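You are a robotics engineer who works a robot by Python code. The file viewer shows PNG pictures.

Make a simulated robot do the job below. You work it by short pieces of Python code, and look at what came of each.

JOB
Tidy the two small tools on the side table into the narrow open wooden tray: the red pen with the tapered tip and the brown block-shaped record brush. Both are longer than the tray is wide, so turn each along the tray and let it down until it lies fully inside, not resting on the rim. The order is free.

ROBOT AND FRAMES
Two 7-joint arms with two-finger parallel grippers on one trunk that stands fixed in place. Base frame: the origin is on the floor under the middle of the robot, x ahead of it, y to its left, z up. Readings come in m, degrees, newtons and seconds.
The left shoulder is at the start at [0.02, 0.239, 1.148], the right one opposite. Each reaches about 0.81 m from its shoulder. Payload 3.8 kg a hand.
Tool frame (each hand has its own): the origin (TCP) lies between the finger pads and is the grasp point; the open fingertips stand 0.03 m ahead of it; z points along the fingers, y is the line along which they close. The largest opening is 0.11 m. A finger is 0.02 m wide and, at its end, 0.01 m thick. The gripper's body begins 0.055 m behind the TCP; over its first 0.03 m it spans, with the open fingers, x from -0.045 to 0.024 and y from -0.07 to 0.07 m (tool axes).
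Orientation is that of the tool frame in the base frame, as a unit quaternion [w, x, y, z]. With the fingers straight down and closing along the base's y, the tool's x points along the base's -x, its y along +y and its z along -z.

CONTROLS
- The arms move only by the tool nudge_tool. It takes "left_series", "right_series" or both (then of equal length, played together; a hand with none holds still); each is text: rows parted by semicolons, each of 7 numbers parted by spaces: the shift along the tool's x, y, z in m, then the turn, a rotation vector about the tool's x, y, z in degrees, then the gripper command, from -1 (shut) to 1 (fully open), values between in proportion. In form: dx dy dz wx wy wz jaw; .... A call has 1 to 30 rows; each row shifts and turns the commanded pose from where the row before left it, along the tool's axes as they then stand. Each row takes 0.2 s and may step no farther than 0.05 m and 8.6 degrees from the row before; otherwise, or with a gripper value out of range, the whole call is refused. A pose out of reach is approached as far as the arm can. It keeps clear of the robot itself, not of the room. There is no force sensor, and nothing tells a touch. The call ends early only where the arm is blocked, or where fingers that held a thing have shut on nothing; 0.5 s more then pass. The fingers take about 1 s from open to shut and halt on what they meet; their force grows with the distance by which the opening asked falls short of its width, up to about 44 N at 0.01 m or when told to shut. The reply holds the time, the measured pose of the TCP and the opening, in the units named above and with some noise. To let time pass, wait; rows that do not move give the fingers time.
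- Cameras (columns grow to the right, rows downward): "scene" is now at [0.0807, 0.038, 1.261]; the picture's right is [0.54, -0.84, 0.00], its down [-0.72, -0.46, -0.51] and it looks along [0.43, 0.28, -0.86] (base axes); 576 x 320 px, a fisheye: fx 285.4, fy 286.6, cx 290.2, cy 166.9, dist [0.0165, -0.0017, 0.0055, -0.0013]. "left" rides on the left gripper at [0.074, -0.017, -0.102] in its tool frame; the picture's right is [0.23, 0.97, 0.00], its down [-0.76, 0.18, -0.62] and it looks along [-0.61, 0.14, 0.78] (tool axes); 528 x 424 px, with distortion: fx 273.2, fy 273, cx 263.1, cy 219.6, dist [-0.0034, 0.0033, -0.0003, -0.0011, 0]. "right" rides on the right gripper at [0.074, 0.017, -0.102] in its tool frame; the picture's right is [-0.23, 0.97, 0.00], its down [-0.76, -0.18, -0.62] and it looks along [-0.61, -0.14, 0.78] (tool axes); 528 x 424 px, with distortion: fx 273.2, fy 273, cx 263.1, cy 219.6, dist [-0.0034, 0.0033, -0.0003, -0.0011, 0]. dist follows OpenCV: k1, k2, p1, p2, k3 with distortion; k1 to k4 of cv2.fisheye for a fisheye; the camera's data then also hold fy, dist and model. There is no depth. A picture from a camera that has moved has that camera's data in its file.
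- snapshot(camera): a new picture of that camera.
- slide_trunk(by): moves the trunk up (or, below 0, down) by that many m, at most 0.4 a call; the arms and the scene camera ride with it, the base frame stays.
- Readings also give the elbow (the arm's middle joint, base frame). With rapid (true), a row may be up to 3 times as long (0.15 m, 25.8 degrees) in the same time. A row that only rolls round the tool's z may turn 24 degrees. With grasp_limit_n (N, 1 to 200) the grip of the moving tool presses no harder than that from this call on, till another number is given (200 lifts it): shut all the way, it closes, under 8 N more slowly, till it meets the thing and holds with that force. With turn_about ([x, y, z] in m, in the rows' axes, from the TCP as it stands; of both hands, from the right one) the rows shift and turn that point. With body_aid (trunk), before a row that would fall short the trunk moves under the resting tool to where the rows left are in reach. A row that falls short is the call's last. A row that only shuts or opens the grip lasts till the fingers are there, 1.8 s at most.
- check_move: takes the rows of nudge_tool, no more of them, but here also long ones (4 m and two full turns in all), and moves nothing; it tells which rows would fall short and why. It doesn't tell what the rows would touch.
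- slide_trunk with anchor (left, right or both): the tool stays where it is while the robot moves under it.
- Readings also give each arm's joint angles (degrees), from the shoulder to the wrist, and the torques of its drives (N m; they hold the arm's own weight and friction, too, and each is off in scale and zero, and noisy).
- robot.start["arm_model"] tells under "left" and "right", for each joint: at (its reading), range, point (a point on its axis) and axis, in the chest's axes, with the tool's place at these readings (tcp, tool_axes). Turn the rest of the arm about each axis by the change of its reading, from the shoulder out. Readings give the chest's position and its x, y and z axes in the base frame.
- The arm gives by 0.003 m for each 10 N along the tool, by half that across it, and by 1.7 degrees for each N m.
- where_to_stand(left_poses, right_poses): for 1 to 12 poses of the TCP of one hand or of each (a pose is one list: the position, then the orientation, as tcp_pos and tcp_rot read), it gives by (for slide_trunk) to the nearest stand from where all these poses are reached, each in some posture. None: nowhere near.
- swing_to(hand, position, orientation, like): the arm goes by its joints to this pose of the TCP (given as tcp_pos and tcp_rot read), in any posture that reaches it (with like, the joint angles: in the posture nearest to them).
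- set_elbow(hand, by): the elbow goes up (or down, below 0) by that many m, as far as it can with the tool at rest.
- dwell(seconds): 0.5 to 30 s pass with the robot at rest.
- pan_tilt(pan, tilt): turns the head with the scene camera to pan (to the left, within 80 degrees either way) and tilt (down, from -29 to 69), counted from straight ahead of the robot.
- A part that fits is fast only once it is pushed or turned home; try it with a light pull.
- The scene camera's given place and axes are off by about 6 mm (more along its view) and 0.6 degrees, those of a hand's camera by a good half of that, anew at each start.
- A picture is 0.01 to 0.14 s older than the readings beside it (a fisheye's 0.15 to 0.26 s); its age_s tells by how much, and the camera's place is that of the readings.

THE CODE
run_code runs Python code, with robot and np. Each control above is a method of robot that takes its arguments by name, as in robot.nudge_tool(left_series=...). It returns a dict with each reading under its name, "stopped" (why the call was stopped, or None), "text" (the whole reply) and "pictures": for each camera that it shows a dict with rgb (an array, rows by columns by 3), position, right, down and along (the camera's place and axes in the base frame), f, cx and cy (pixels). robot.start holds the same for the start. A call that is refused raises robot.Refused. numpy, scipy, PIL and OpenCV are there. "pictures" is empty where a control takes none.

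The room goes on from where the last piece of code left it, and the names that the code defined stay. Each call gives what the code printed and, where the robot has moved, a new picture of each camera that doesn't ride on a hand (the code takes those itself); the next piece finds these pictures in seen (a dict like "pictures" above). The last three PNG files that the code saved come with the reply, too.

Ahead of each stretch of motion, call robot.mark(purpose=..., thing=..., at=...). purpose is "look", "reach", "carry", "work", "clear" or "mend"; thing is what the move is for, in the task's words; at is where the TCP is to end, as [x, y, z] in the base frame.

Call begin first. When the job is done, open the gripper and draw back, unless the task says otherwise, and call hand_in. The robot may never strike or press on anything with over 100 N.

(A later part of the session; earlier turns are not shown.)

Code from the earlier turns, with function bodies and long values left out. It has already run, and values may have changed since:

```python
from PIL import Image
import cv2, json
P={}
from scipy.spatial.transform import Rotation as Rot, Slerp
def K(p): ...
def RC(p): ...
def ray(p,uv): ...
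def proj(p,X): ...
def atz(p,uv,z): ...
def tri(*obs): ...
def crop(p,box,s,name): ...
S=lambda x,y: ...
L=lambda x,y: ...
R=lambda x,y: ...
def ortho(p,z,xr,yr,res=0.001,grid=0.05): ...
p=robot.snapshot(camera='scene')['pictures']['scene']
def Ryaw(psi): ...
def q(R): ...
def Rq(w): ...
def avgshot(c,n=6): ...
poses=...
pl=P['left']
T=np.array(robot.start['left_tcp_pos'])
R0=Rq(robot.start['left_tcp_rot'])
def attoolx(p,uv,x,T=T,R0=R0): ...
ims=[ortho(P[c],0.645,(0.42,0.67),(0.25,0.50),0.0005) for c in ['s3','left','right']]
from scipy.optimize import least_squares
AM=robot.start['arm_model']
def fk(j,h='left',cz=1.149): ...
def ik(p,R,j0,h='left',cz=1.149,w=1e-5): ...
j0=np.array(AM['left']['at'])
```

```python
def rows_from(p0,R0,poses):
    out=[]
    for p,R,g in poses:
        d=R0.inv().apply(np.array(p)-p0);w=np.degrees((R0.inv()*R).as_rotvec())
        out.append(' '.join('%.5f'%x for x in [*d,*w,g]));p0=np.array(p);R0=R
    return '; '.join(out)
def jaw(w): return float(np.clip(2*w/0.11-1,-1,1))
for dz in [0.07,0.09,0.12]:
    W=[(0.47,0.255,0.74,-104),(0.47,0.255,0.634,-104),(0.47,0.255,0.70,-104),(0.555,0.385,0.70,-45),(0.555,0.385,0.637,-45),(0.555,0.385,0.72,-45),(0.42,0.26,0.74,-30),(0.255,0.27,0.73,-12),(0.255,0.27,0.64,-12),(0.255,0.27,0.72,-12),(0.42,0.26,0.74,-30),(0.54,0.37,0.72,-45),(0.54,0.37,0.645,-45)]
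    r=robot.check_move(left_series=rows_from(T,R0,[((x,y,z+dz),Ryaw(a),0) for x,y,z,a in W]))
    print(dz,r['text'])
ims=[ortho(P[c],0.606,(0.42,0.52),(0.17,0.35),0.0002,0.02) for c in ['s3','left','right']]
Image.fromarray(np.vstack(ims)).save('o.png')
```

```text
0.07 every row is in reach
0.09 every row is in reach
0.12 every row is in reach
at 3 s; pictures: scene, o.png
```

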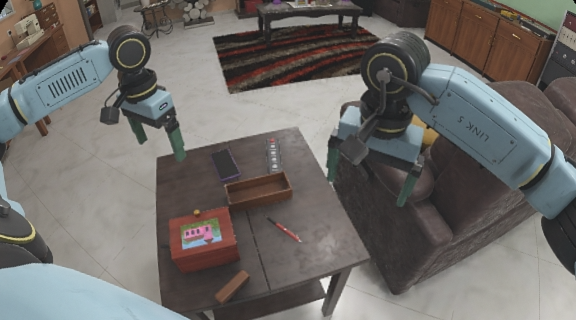

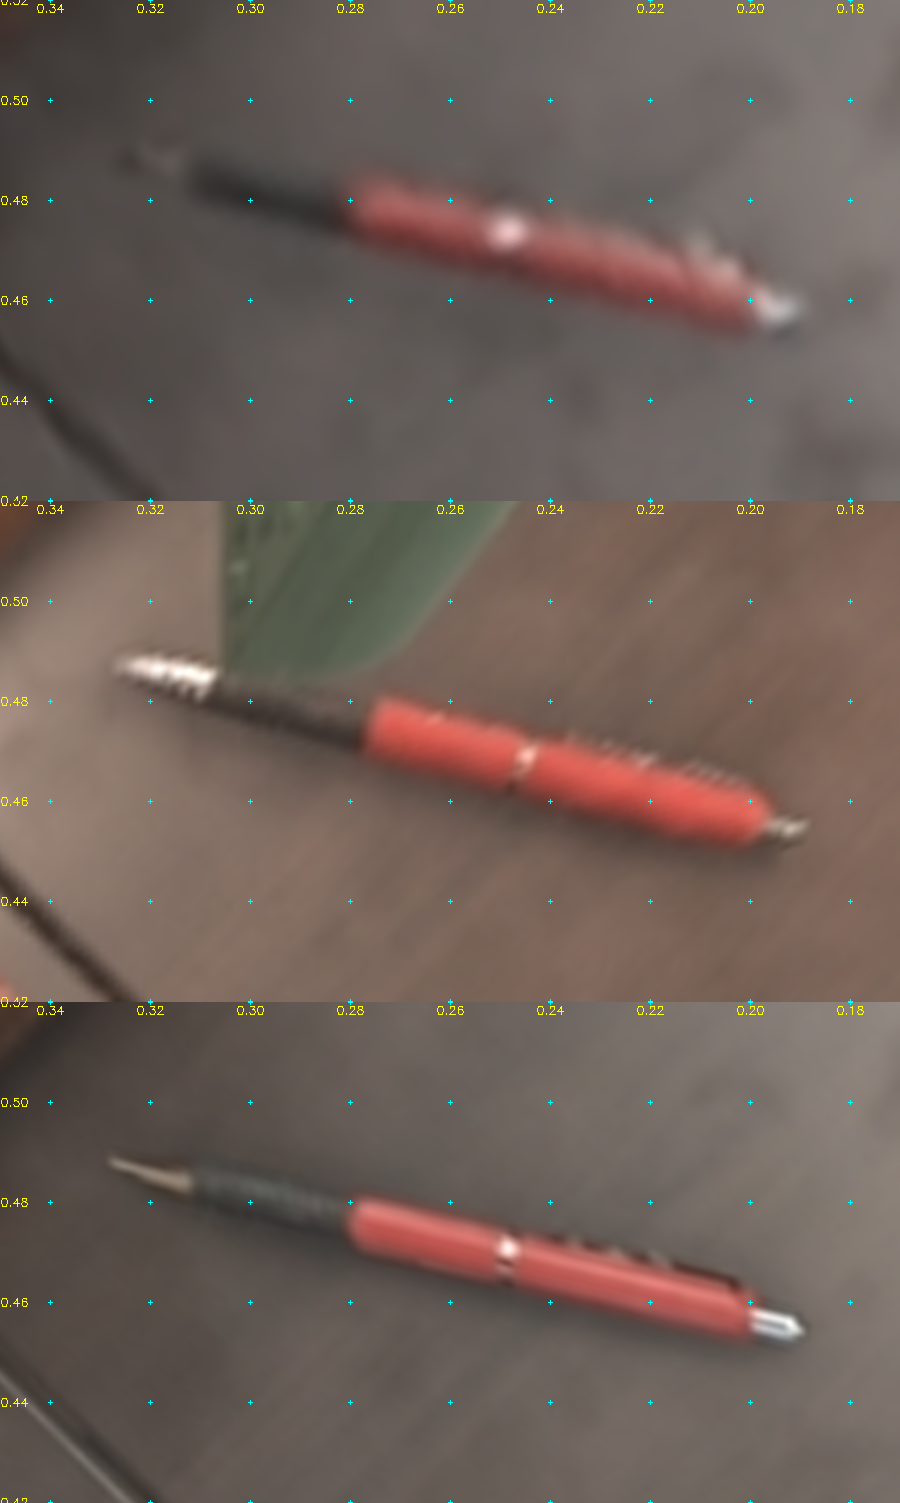

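```python
from scipy.interpolate import PchipInterpolator
ST={}
def upd(r):
    ST['p']=np.array(r['left_tcp_pos']);ST['R']=Rq(r['left_tcp_rot']);ST['w']=r['left_grip_width'];ST['r']=r
    e=(ST['R']*Ryaw(0).inv()).as_euler('ZYX',degrees=True);ST['psi']=e[0]
    print('t',r['time'],'stopped',r['stopped'],'pos',ST['p'],'ypr',e.round(2),'w',ST['w'],'j',r['left_joint angles'],'tq',r['left_joint torques'],'chest',r['chest position'])
def plan(wps,g0,step=0.035,ang=8.0,nmin=3):
    # wps: (x,y,z,psi,jaw); smooth curve through them, eased at both ends
    A=np.array([[*ST['p'],ST['psi'],g0]]+[list(w) for w in wps],float)
    d=np.maximum(np.linalg.norm(np.diff(A[:,:3],axis=0),axis=1)/step,np.abs(np.diff(A[:,3]))/ang)+1e-6
    s=np.r_[0,np.cumsum(d)];f=PchipInterpolator(s/s[-1],A)
    for n in range(nmin,31):
        v=np.minimum(1,np.minimum(np.arange(1,n+1),np.arange(n,0,-1))/2.5);u=np.r_[0,np.cumsum(v)/v.sum()];B=f(u)
        if np.linalg.norm(np.diff(B[:,:3],axis=0),axis=1).max()<=step*1.05 and np.abs(np.diff(B[:,3])).max()<=ang*1.05:break
    return rows_from(ST['p'],ST['R'],[(b[:3],Ryaw(b[3]),np.clip(b[4],-1,1)) for b in B[1:]]),B
def go(wps,g0,kw={},**k):
    s,B=plan(wps,g0,**k);c=robot.check_move(left_series=s)['text']
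    if 'every row is in reach' not in c: print(c);raise RuntimeError('reach')
    r=robot.nudge_tool(left_series=s,**kw);print(len(B)-1,'rows');upd(r);return r
def shot(name):
    p=avgshot('left',4);p['T']=ST['p'].copy();p['R']=ST['R'];p['w']=ST['w'];P[name]=p
    crop(p,(0,0,528,424),2,name+'.png');return p
P['left']['T']=T;P['left']['R']=R0
robot.mark(purpose='reach',thing='red pen',at=[0.470,0.255,0.633])
upd(robot.slide_trunk(by=-0.09));shot('l1');P['r1']=avgshot('right',4);P['s4']=avgshot('scene')
go([(0.470,0.255,0.695,-103.5,jaw(0.04))],1,step=0.04)
shot('l2')
```

```text
t 4.2 stopped None pos [0.3424 0.4585 0.8608] ypr [ 0.   -0.11  0.  ] w 0.1101 j [28.1, 85.8, -26.6, 113.5, 87.2, -92.8, 25.4] tq [6.37, 13.34, 4.64, 0.23, -0.12, 0.09, -0.06] chest [0.0001, 0.0005, 1.059]
14 rows
t 7.6 stopped None pos [0.4669 0.2533 0.6931] ypr [-103.65    0.23   -0.11] w 0.0396 j [46.3, 39.4, -55.8, 89.9, 57.5, -92.5, -64.0] tq [13.07, 4.61, 4.34, 2.71, -0.05, 0.05, 0.01] chest [0.0002, 0.0006, 1.059]
at 8 s; pictures: scene, l1.png, l2.png
```

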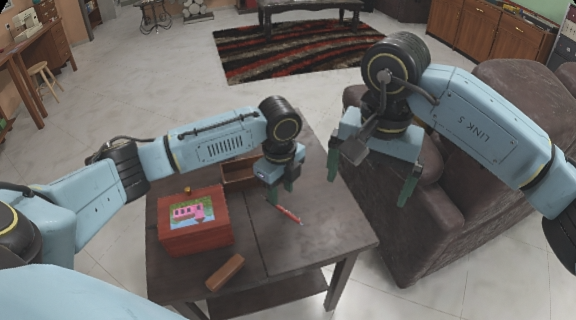

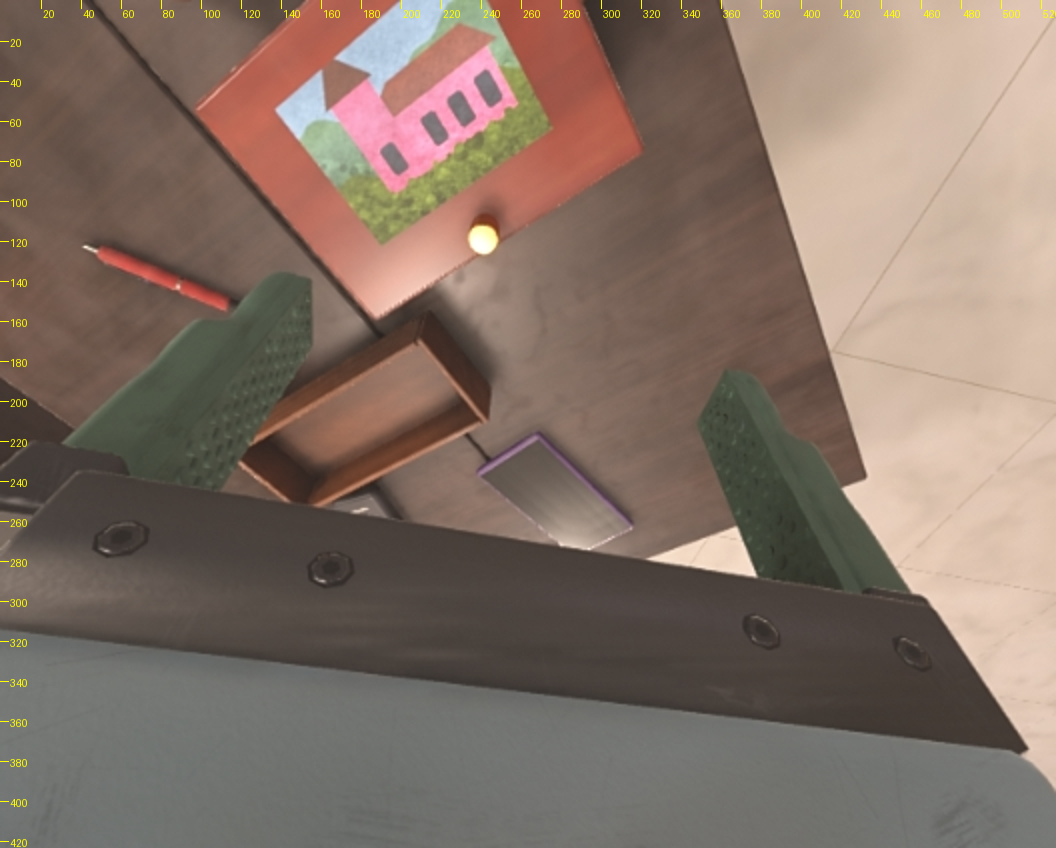

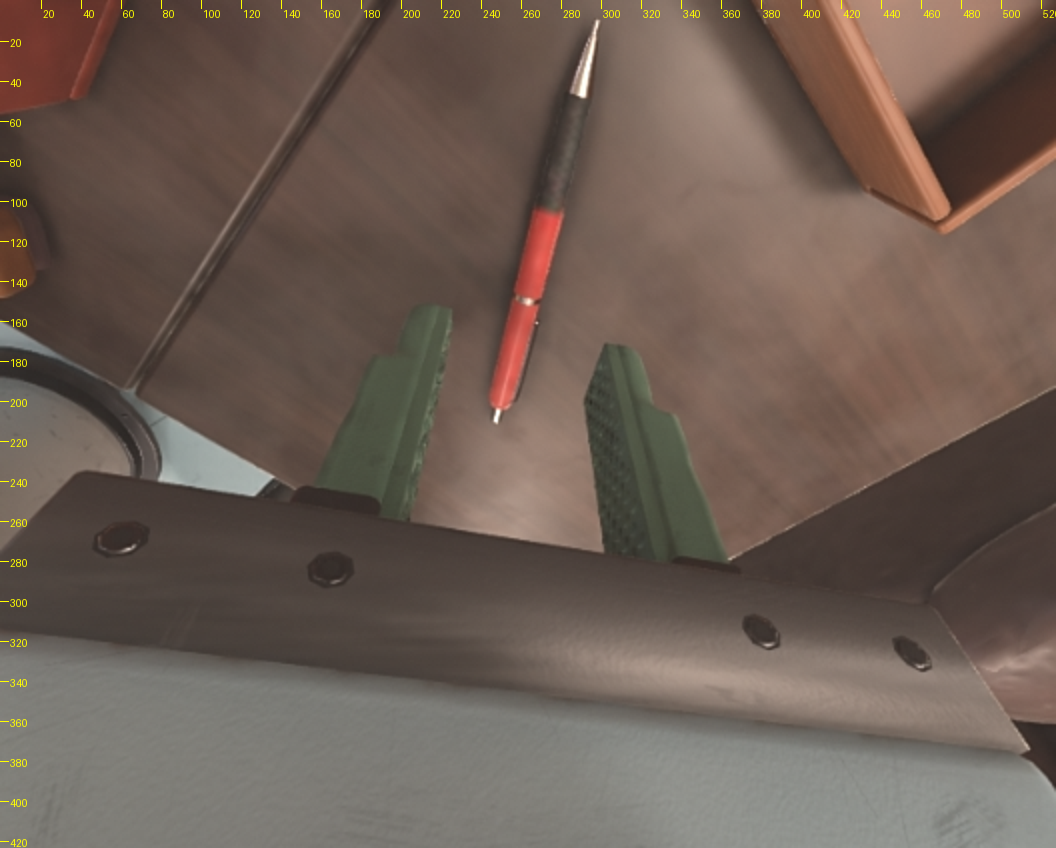

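```python
def tiles(items,name,h=12,s=10,cols=6):
    from PIL import ImageDraw
    W=2*h*s+s;rows=(len(items)+cols-1)//cols;out=Image.new('RGB',(W*cols,W*rows))
    for i,(k,uv) in enumerate(items):
        a=cv2.getRectSubPix(P[k]['rgb'],(2*h+1,2*h+1),(float(uv[0]),float(uv[1])))
        a=(255*(a/255.)**0.75).astype('u1')
        im=Image.fromarray(a).resize((W,W),Image.BICUBIC);d=ImageDraw.Draw(im);c=W/2
        d.ellipse([c-2,c-2,c+2,c+2],fill='cyan');d.text((3,3),'%s %.1f %.1f'%(k,*uv),fill='yellow');d.rectangle([0,0,W-1,W-1],outline='black')
        out.paste(im,((i%cols)*W,(i//cols)*W))
    out.save(name)
H=lambda x,y:(x/2-.5,y/2-.5)
F={'tip':{'left':H(337,286),'right':H(892,149),'l2':H(598,20)},
'end':{'left':H(157,208),'right':H(702,148),'l1':H(83,247),'l2':H(496,422)},
'ring':{'left':H(234,241),'right':H(783,149),'l1':H(177,286),'l2':H(527,301)},
'red':{'left':H(274,259),'right':H(827,148),'l1':H(230,304),'l2':H(548,212)},
'tNR':{'right':H(835,297),'l2':H(945,234)},
'tNRb':{'right':H(816,279),'l2':H(868,190)},
'tFL':{'left':H(493,358),'l1':H(487,421)},
'tNL':{'left':H(436,283),'l1':H(417,333)},
'tFR':{'left':H(334,447),'right':H(896,342)},
'b1':{'left':H(406,259),'l1':H(376,318)},
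'b2':{'left':H(618,121),'l1':H(643,151)},
'p1':{'left':H(333,86),'l1':H(275,109)},
}
for k,v in F.items(): print(k,tri(*[(P[c],uv) for c,uv in v.items()]))
tiles([(c,uv) for v in F.values() for c,uv in v.items()],'a.png')
crop(P['r1'],(0,0,528,424),2,'r1.png')
crop(P['l2'],(150,130,380,290),5,'b.png')
for k in ['left','l2']:
    p=P[k];w=p.get('w',0.11)/2
    print(k,proj(p,p['T']+p['R'].apply([[x,y,0.03] for y in(-w,w) for x in (0.01,-0.01)])).round(1))
```

```text
tip (array([0.4881, 0.3275, 0.6063]), [[0.5, 0.7], [-0.3, 0.3], [-2.2, 1.4]])
end (array([0.4547, 0.1894, 0.6056]), [[0.2, 0.1], [-0.2, -0.2], [0.9, 0.4], [-0.2, 1.1]])
ring (array([0.4677, 0.2465, 0.6088]), [[0.2, 0.9], [-0.7, -0.5], [1.1, 0.8], [-1.7, 1.2]])
red (array([0.4747, 0.2781, 0.6084]), [[0.9, 0.4], [-1.0, -0.4], [-0.2, 1.4], [-2.3, 0.3]])
tNR (array([0.5811, 0.2818, 0.6449]), [[0.3, 0.8], [-3.2, 0.1]])
tNRb (array([0.5817, 0.283 , 0.6039]), [[-0.0, 0.0], [-0.0, 0.0]])
tFL (array([0.5013, 0.4665, 0.6483]), [[0.1, 0.0], [-0.1, -0.0]])
tNL (array([0.4603, 0.4082, 0.6174]), [[-0.5, -0.2], [0.5, 0.2]])
tFR (array([0.634 , 0.3365, 0.645 ]), [[-0.0, 0.0], [-0.0, -0.0]])
b1 (array([0.4165, 0.3923, 0.6889]), [[-0.3, -0.1], [0.3, 0.2]])
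b2 (array([0.3087, 0.5077, 0.672 ]), [[0.2, -0.3], [-0.4, 0.4]])
p1 (array([0.3273, 0.3438, 0.689 ]), [[-0.2, -0.3], [0.2, 0.4]])
left [[159.3 143.6]
 [159.3 178. ]
 [363.3 187. ]
 [348.3 214.9]]
l2 [[226.7 157.5]
 [221.6 189.2]
 [298.9 172.7]
 [288.5 202. ]]
at 8 s; pictures: a.png, r1.png, b.png
```

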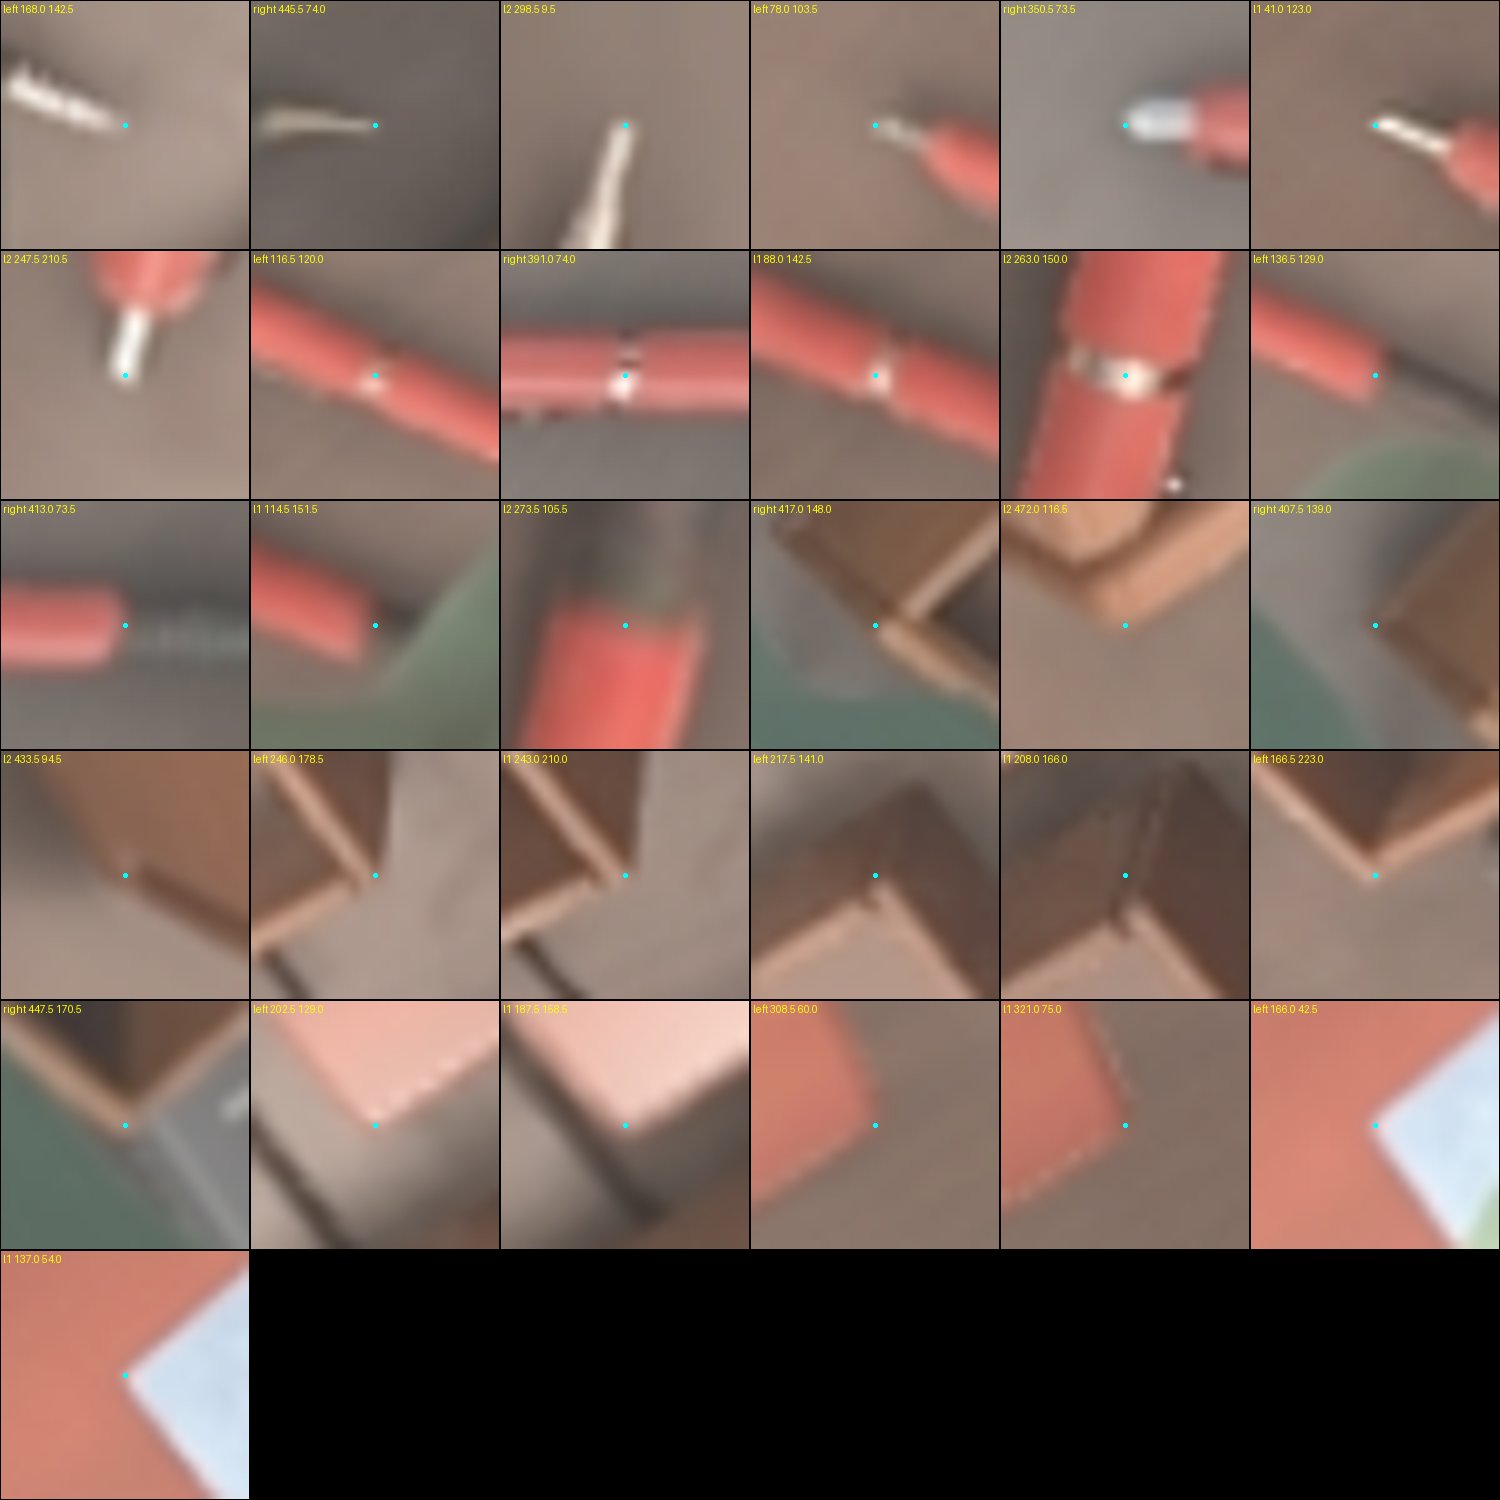

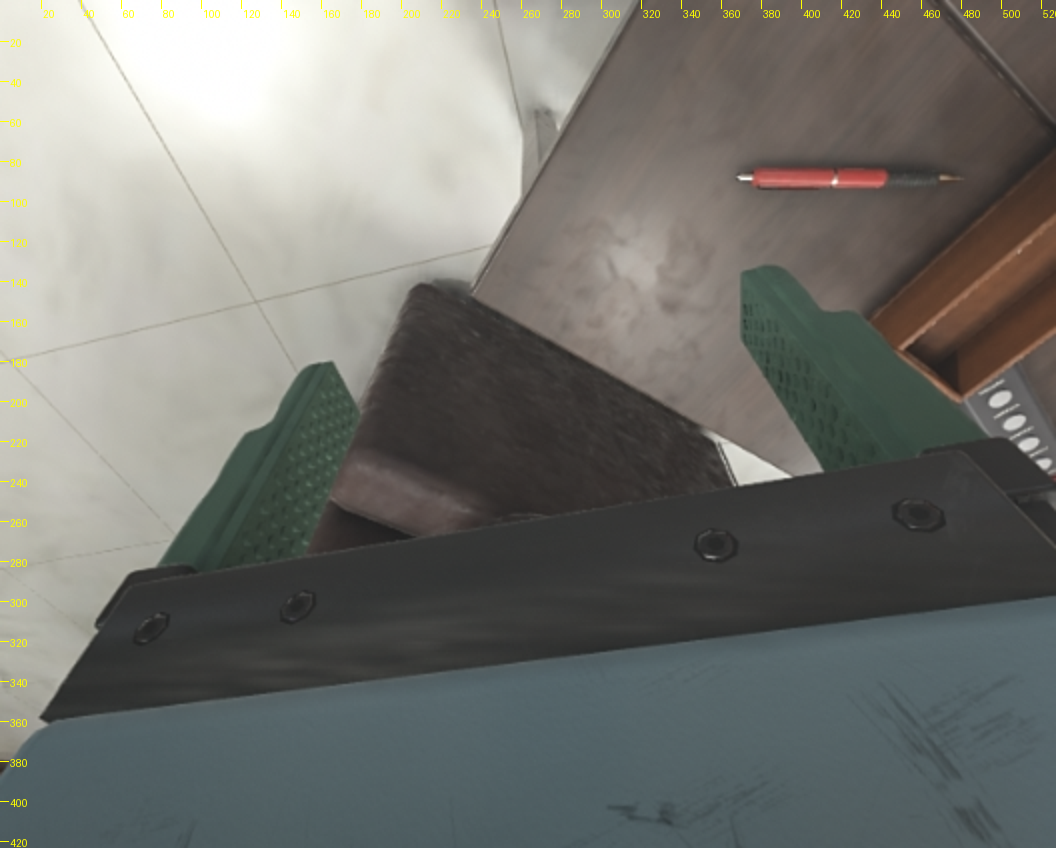

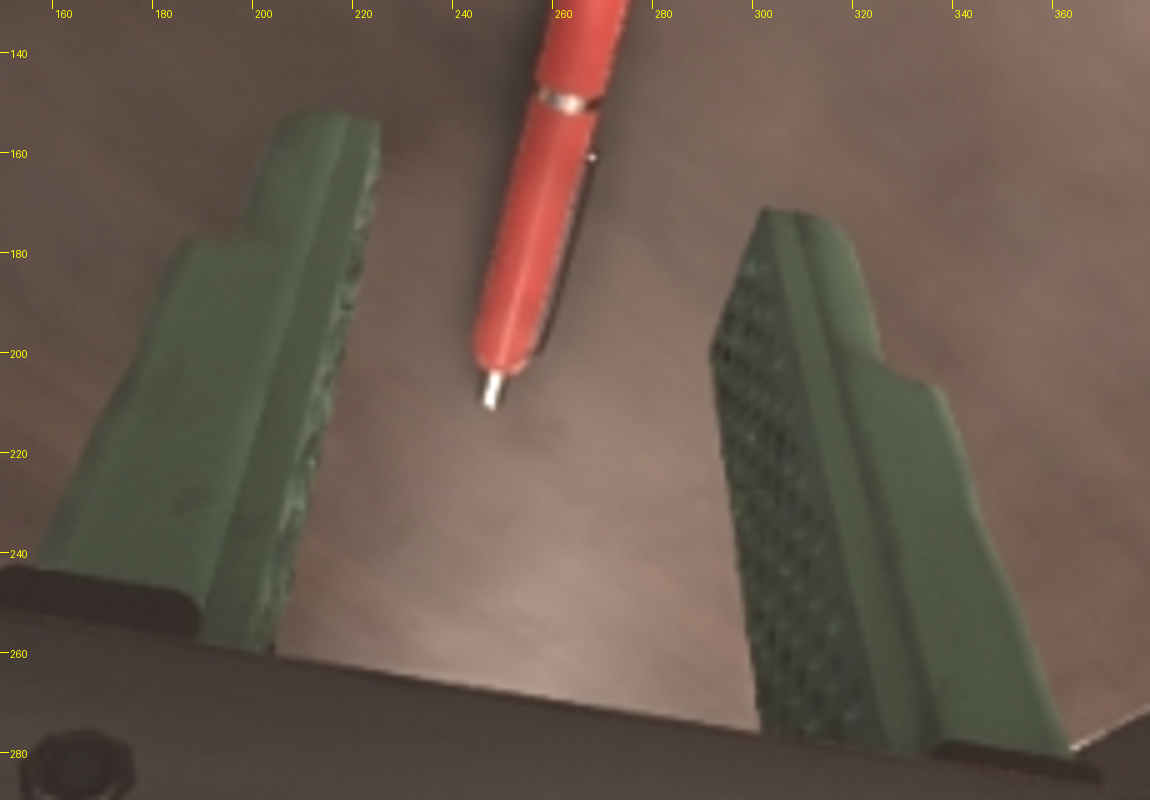

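```python
F={'tip':{'left':(167.8,142.5),'right':(445.5,74),'l2':(298.3,9.3),'r1':H(963,179)},
'end':{'left':(77.7,103.3),'right':(350.7,73.0),'l1':(40.7,122.7),'l2':(247.3,211.0),'r1':H(737,177)},
'ring':{'left':(116.6,119.8),'right':(391,73.5),'l1':(88.5,142),'l2':(263,149.3),'r1':H(835,178)},
'tNR':{'right':(417.3,148.3),'l2':(470.5,115.5),'r1':H(898,349)},
'tNRb':{'right':(407.3,138.8),'l2':(433,94.5),'r1':H(869,319)},
'tFL':{'left':(246,178.5),'l1':(243,210)},
'tFR':{'left':(166,223.3),'right':(447.5,171),'r1':H(961,401)},
'b1':{'left':(202.5,129),'l1':(187.5,159)},
'p1':{'left':(165.6,42.5),'l1':(136.8,54.4)},
}
FO=[('l2',1,-1,(225.5,153.5)),('l2',1,1,(302,171)),('l2',-1,1,(291.5,200)),('left',1,-1,(155.5,138.5)),('left',-1,-1,(156,173)),('left',1,1,(362.5,184)),('left',-1,1,(348.5,211))]
def adj(p,e):
    Rm=RC(p);p2=dict(p);p2['position']=p['position']+Rm@e[:3]*1e-3
    R2=Rm@Rot.from_rotvec(np.radians(e[3:6])).as_matrix();p2['right'],p2['down'],p2['along']=R2.T;return p2
def ba(fw=1/1.5):
    keys=list(F);X0=np.array([tri(*[(P[c],uv) for c,uv in F[k].items()])[0] for k in keys])
    def f(x):
        C={c:adj(P[c],x[:6] if c[0]=='l' else x[6:12]) for c in P if c[0] in 'lr'}
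        X=x[15:].reshape(-1,3)*1e-3;r=[x[:12]/np.array([2,2,3,.25,.25,.25]*2),x[12:15]/np.array([1,1,.7])]
        for k,Xk in zip(keys,X):
            for c,uv in F[k].items(): r.append((proj(C[c],Xk)[0]-uv)/0.6)
        for c,sx,sy,uv in FO:
            p=P[c];r.append((proj(C[c],p['T']+p['R'].apply([sx*(0.01+x[12]*1e-3),sy*(p.get('w',.11)/2+x[13]*1e-3),0.03+x[14]*1e-3]))[0]-uv)*fw)
        return np.concatenate(r)
    s=least_squares(f,np.r_[np.zeros(15),X0.ravel()*1e3]);sd=np.sqrt(np.diag(np.linalg.inv(s.jac.T@s.jac)))
    print(s.x[:15].round(2),'rms',np.sqrt(np.mean(s.fun**2)))
    for i,k in enumerate(keys):print(k,s.x[15+3*i:18+3*i].round(1),sd[15+3*i:18+3*i].round(1))
    return s.x
ba(0);E=ba()
def C(c): return adj(P[c],E[:6] if c[0]=='l' else E[6:12]) if c[0] in 'lr' else P[c]
Image.fromarray(ortho(C('l2'),0.6065,(0.42,0.52),(0.17,0.35),0.0002,0.02)).save('o.png')
for uv in [(225.5,153.5),(207,152),(198,176),(186,177),(176,205),(157,243),(302,171),(318,176),(326,202),(337,207),(345,235),(363,278)]:
    print(uv,attoolx(C('l2'),uv,0.01,P['l2']['T'],P['l2']['R']))
```

```text
[-0.89  0.18  2.78  0.02  0.05 -0.1  -1.63  2.39  1.7   0.4   0.07  0.29
 -0.    0.   -0.  ] rms 0.8253927583473676
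tip [487.9 326.5 607.3] [1.  0.8 2.7]
end [454.6 190.1 606.3] [0.9 0.9 2.5]
ring [467.9 247.3 609.1] [0.9 0.8 2.5]
tNR [578.  282.  646.7] [1.6 1.  2.4]
tNRb [577.6 282.6 606.4] [1.5 1.  2.7]
tFL [502.8 466.3 646.7] [6.6 1.3 9.8]
tFR [634.9 336.3 645.1] [2.  1.4 2.8]
b1 [416.9 392.6 690.9] [4.  1.5 8.3]
p1 [329.8 342.8 686.2] [1.9 2.9 9.2]
[ 0.32  1.55  0.91 -0.02 -0.03 -0.21 -1.73  3.51  0.86  0.33  0.1   0.33
 -0.2   0.93  0.3 ] rms 0.9090124135837582
tip [488.8 326.5 608.9] [0.5 0.6 2. ]
end [455.4 189.9 608.4] [0.5 0.9 1.7]
ring [468.7 247.1 611. ] [0.4 0.7 1.7]
tNR [579.1 282.  648.5] [1.  0.8 1.6]
tNRb [578.6 282.6 608.2] [1.1 0.8 1.9]
tFL [503.2 467.  648.7] [6.6 1.1 9.6]
tFR [636.2 336.5 646.6] [1.6 1.2 2.2]
b1 [417.4 393.1 692.5] [4.  1.4 8.1]
p1 [330.3 342.7 686.7] [1.9 3.  9. ]
(225.5, 153.5) [ 0.01   -0.0202  0.0303]
(207, 152) [ 0.01   -0.0294  0.0275]
(198, 176) [ 0.01   -0.0294  0.0031]
(186, 177) [ 0.01   -0.034   0.0004]
(176, 205) [ 0.01   -0.0333 -0.0199]
(157, 243) [ 0.01   -0.0341 -0.0404]
(302, 171) [0.01   0.0215 0.0291]
(318, 176) [0.01   0.0303 0.0272]
(326, 202) [0.01   0.0302 0.0028]
(337, 207) [0.01   0.0352 0.0004]
(345, 235) [ 0.01    0.0342 -0.0193]
(363, 278) [ 0.01    0.0354 -0.0413]
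at 8 s; pictures: o.png
```

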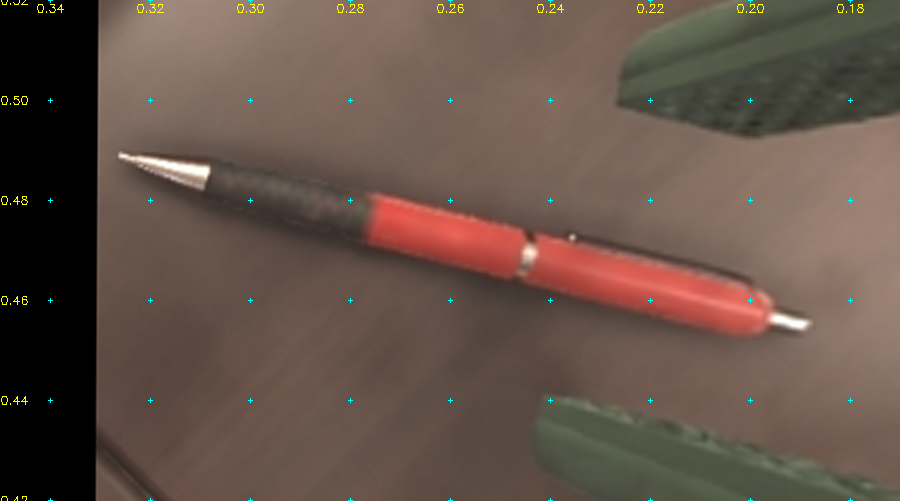

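```python
robot.mark(purpose='reach',thing='red pen',at=[0.4712,0.256,0.6345])
go([(0.4712,0.256,0.6345,-103.7,jaw(0.04))],jaw(0.04),step=0.018)
shot('l3')
print(proj(C('l3'),[[.4554,.1899,.6084],[.4687,.2471,.611]]))
crop(P['l3'],(180,0,360,280),4,'b.png')
```

```text
5 rows
t 9.0 stopped None pos [0.4735 0.2578 0.6368] ypr [-1.0365e+02 -2.5000e-01 -5.0000e-02] w 0.0396 j [43.4, 36.3, -57.5, 81.0, 54.8, -85.0, -68.1] tq [13.34, 3.58, 3.85, 2.57, -0.11, 0.08, -0.08] chest [0.0002, 0.0006, 1.059]
[[238.30693739 261.50250376]
 [255.24112159 195.00261771]]
at 9 s; pictures: scene, l3.png, b.png
```

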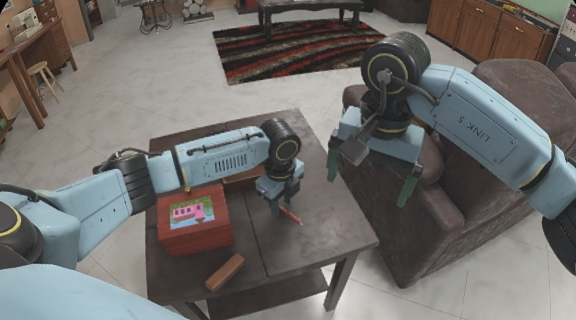

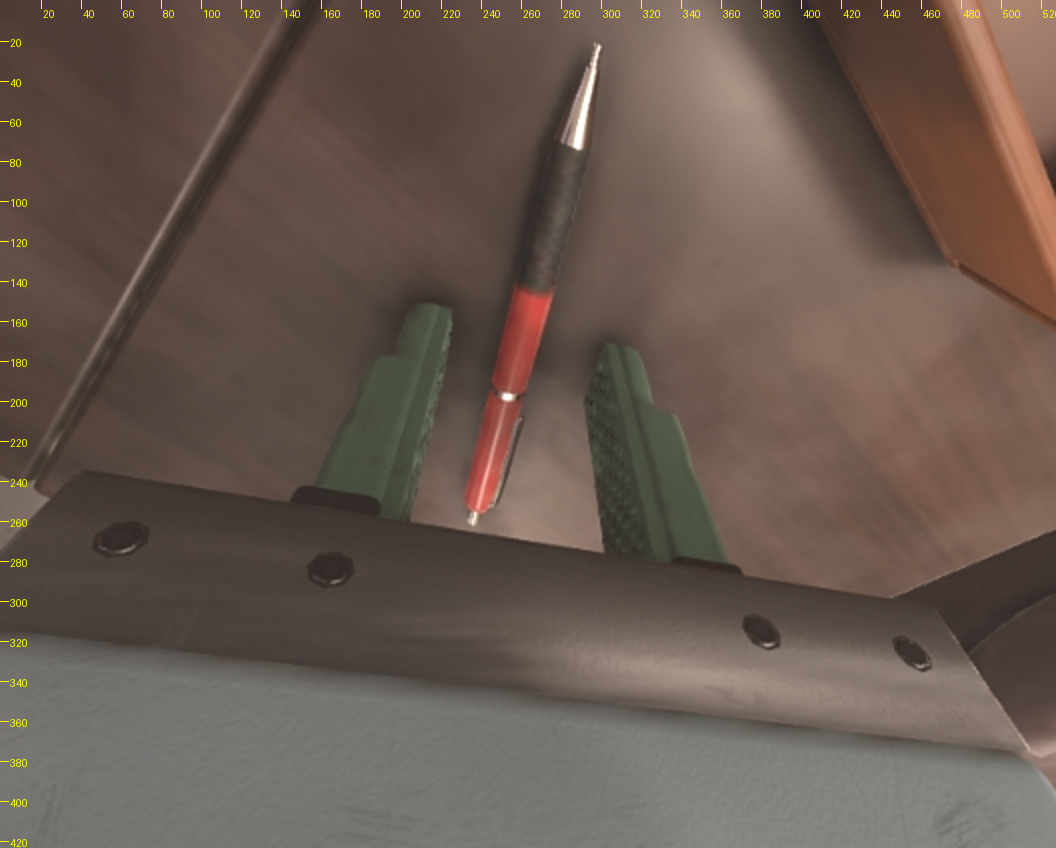

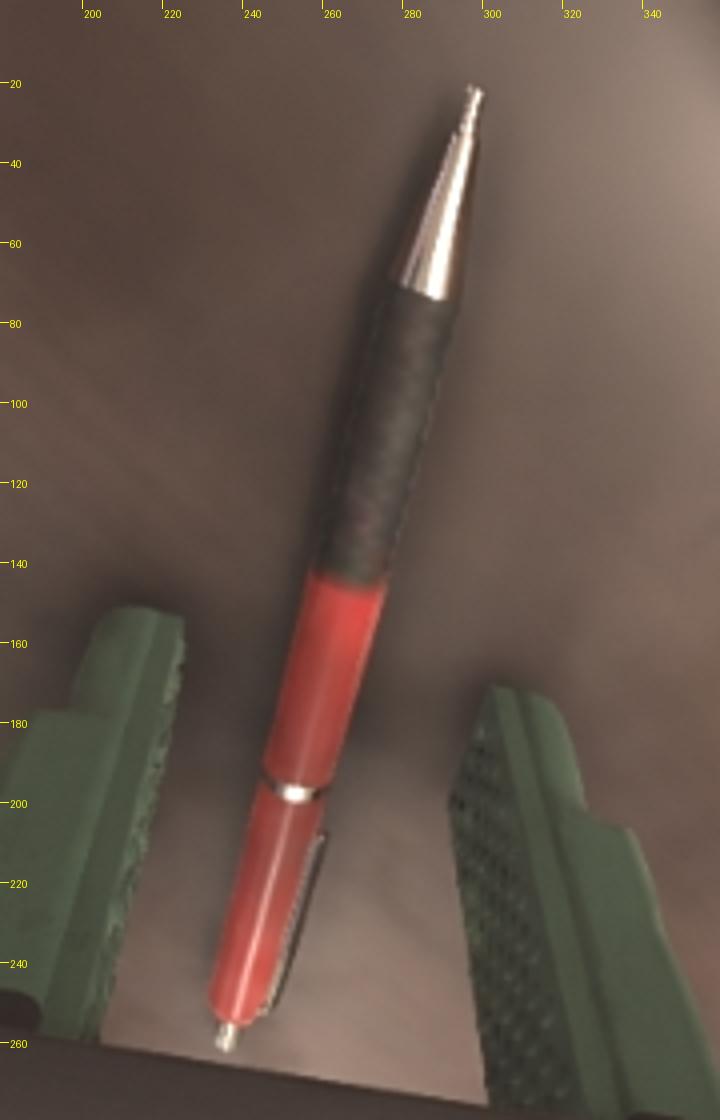

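```python
F['tip']['l3']=(298.3,21);F['end']['l3']=(235.5,261.3);F['ring']['l3']=(253.3,197.2);F['tNRb']['l3']=(477,131.5)
ba(0);E=ba()
tiles([(c,uv) for k in ['tNRb','tNR'] for c,uv in F[k].items()],'a.png')
```

```text
[ 3.56 -0.83  1.41 -0.37 -0.33 -0.41 -1.77  3.75  1.67  0.32  0.06  0.4
  0.   -0.   -0.  ] rms 1.0738372735449577
tip [489.9 326.6 608. ] [0.8 0.8 2.4]
end [456.5 189.9 607. ] [0.8 0.8 2.2]
ring [470.2 247.1 610.1] [0.8 0.8 2.2]
tNR [581.3 282.6 646.3] [1.3 1.  2.3]
tNRb [579.9 282.6 605.9] [1.2 1.  2.3]
tFL [506.  468.2 644.8] [6.7 1.2 9.8]
tFR [638.1 336.6 645.5] [1.8 1.3 2.5]
b1 [419.9 393.5 686.8] [4.1 1.5 8.3]
p1 [331.6 341.8 679.2] [2.  3.1 9.4]
[ 1.23  1.19  0.18 -0.21 -0.21 -0.2  -1.31  3.71 -0.26  0.37  0.04  0.44
 -0.13  1.08  0.26] rms 1.1595347296130527
tip [488.1 326.2 611.4] [0.4 0.6 1.7]
end [454.7 190.4 609.8] [0.4 0.8 1.3]
ring [468.4 247.3 613.1] [0.4 0.7 1.3]
tNR [579.  282.3 649.5] [0.9 0.8 1.5]
tNRb [577.7 282.3 609.1] [0.9 0.8 1.4]
tFL [504.9 466.8 648. ] [6.6 1.1 9.7]
tFR [635.5 336.  648.6] [1.5 1.2 2. ]
b1 [418.8 392.6 691. ] [4.  1.5 8.1]
p1 [330.9 341.9 684.8] [1.9 3.  9. ]
at 9 s; pictures: a.png
```

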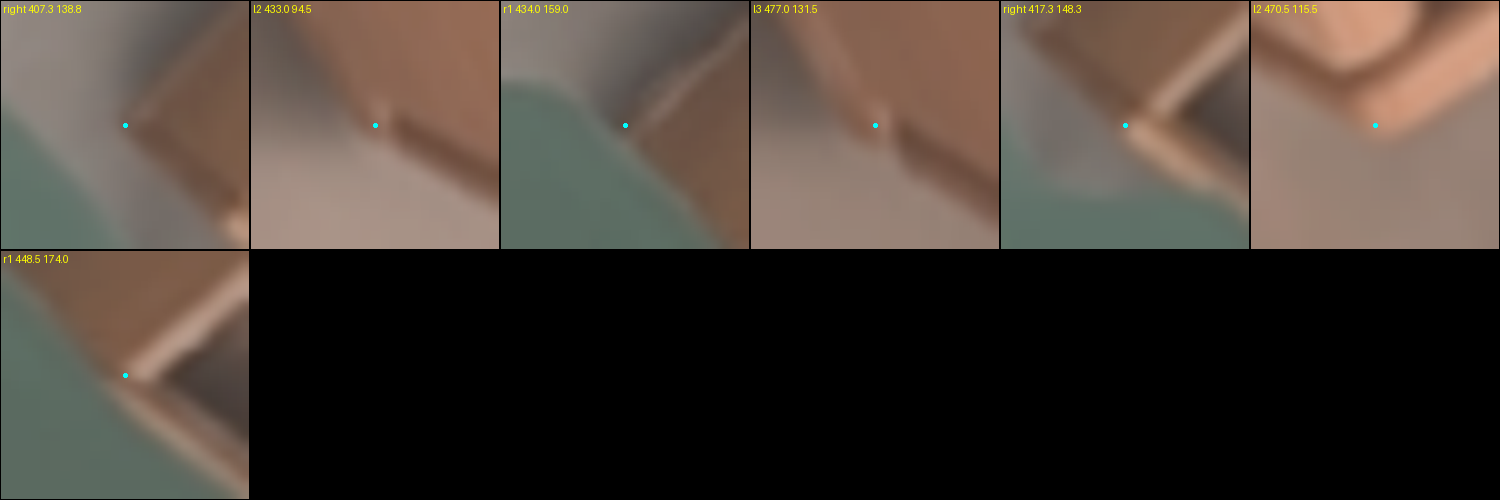

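```python
d=ST['R'].inv().apply([-0.0022,0,-0.0026])
r=robot.nudge_tool(left_series='%.5f %.5f %.5f 0 0 0 %.3f; 0 0 0 0 0 0 -1'%(*d,jaw(0.034)),grasp_limit_n=15)
upd(r);shot('l4');crop(P['l4'],(180,0,360,280),4,'b.png')
```

```text
t 11.4 stopped None pos [0.4712 0.2571 0.6347] ypr [-1.0365e+02 -2.5000e-01 -5.0000e-02] w 0.0089 j [43.0, 36.5, -57.6, 81.3, 54.6, -84.8, -67.9] tq [13.52, 4.15, 3.92, 2.69, -0.04, 0.0, -0.06] chest [0.0002, 0.0006, 1.059]
at 11 s; pictures: scene, l4.png, b.png
```

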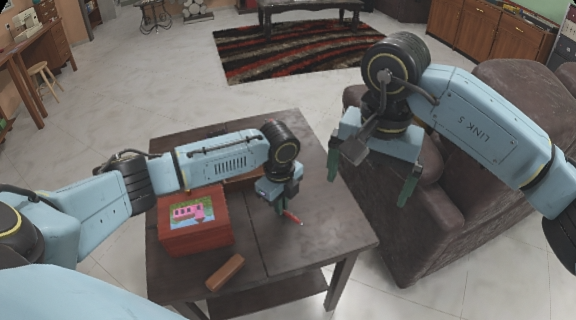

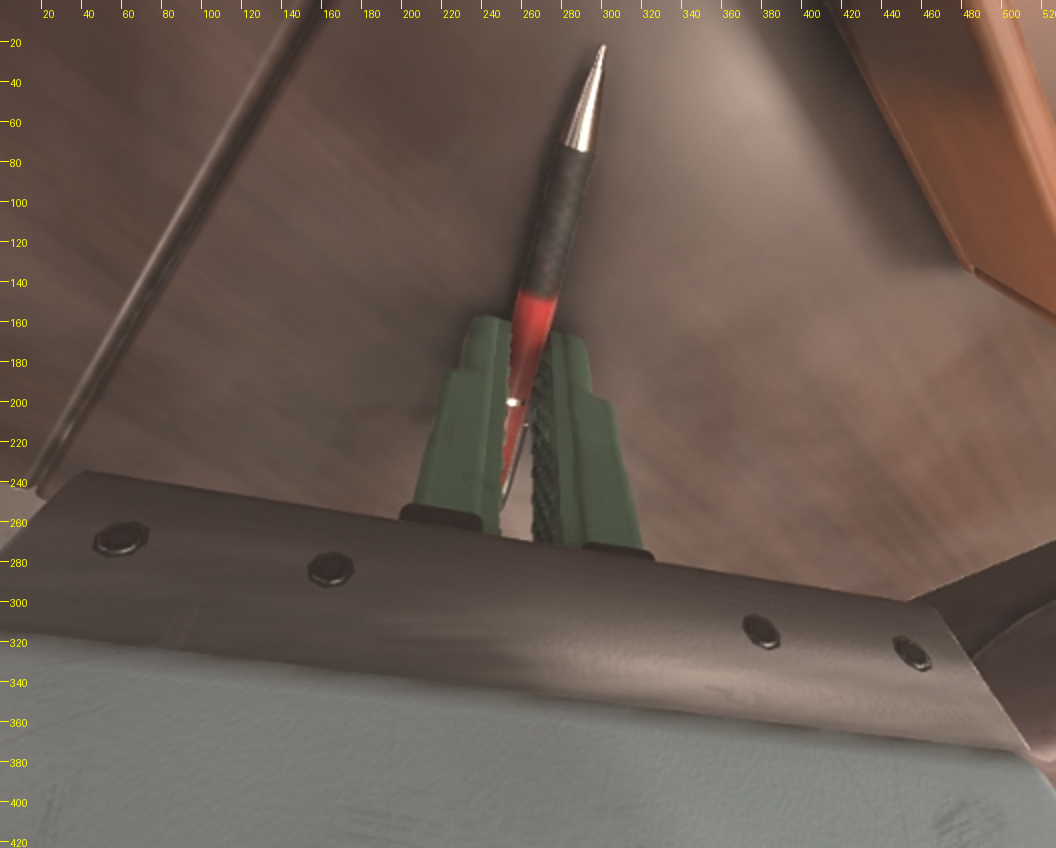

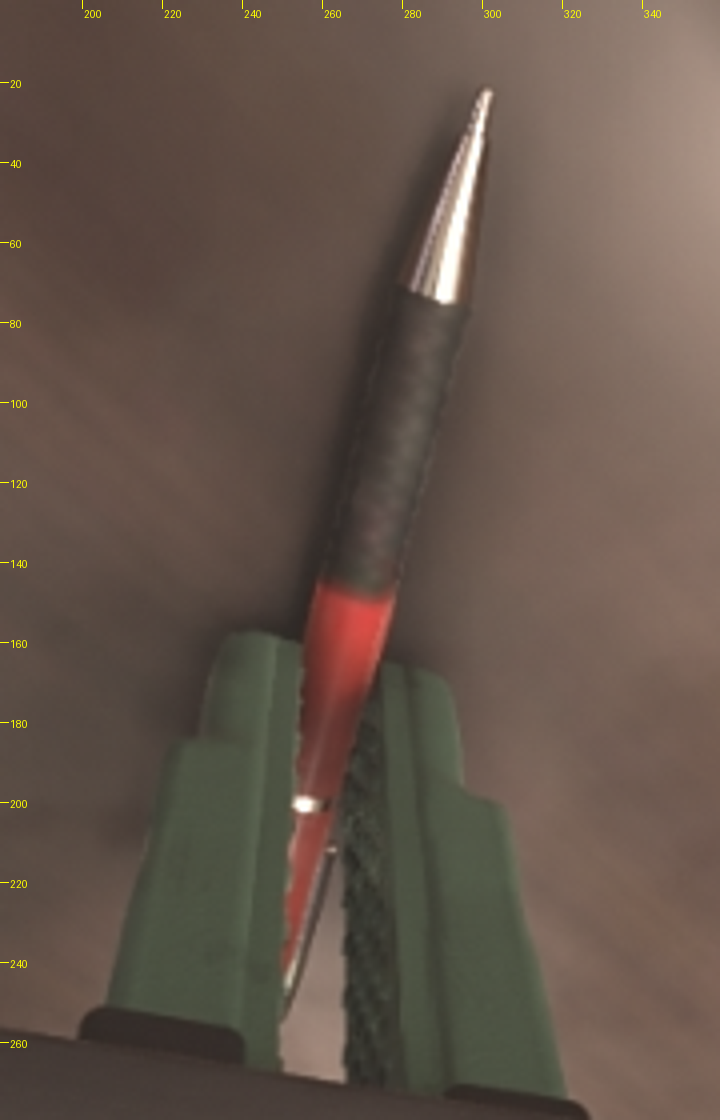

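```python
P['s5']=avgshot('scene',10)
def gam(a,g=0.7): return (255*(a/255.)**g).astype('u1')
ims=[gam(ortho(C(c),0.628,(0.18,0.33),(0.22,0.33),0.00025,0.02)) for c in ['s3','s5','l2']]
Image.fromarray(np.hstack(ims)).save('o.png')
ims=[gam(ortho(C(c),0.647,(0.43,0.65),(0.26,0.48),0.0003,0.02)) for c in ['l1','l2']]
Image.fromarray(np.hstack(ims)).save('a.png')
p=dict(P['s5']);p['rgb']=gam(p['rgb']);crop(p,(190,240,260,305),12,'b.png')
```

```text
at 11 s; pictures: o.png, a.png, b.png
```

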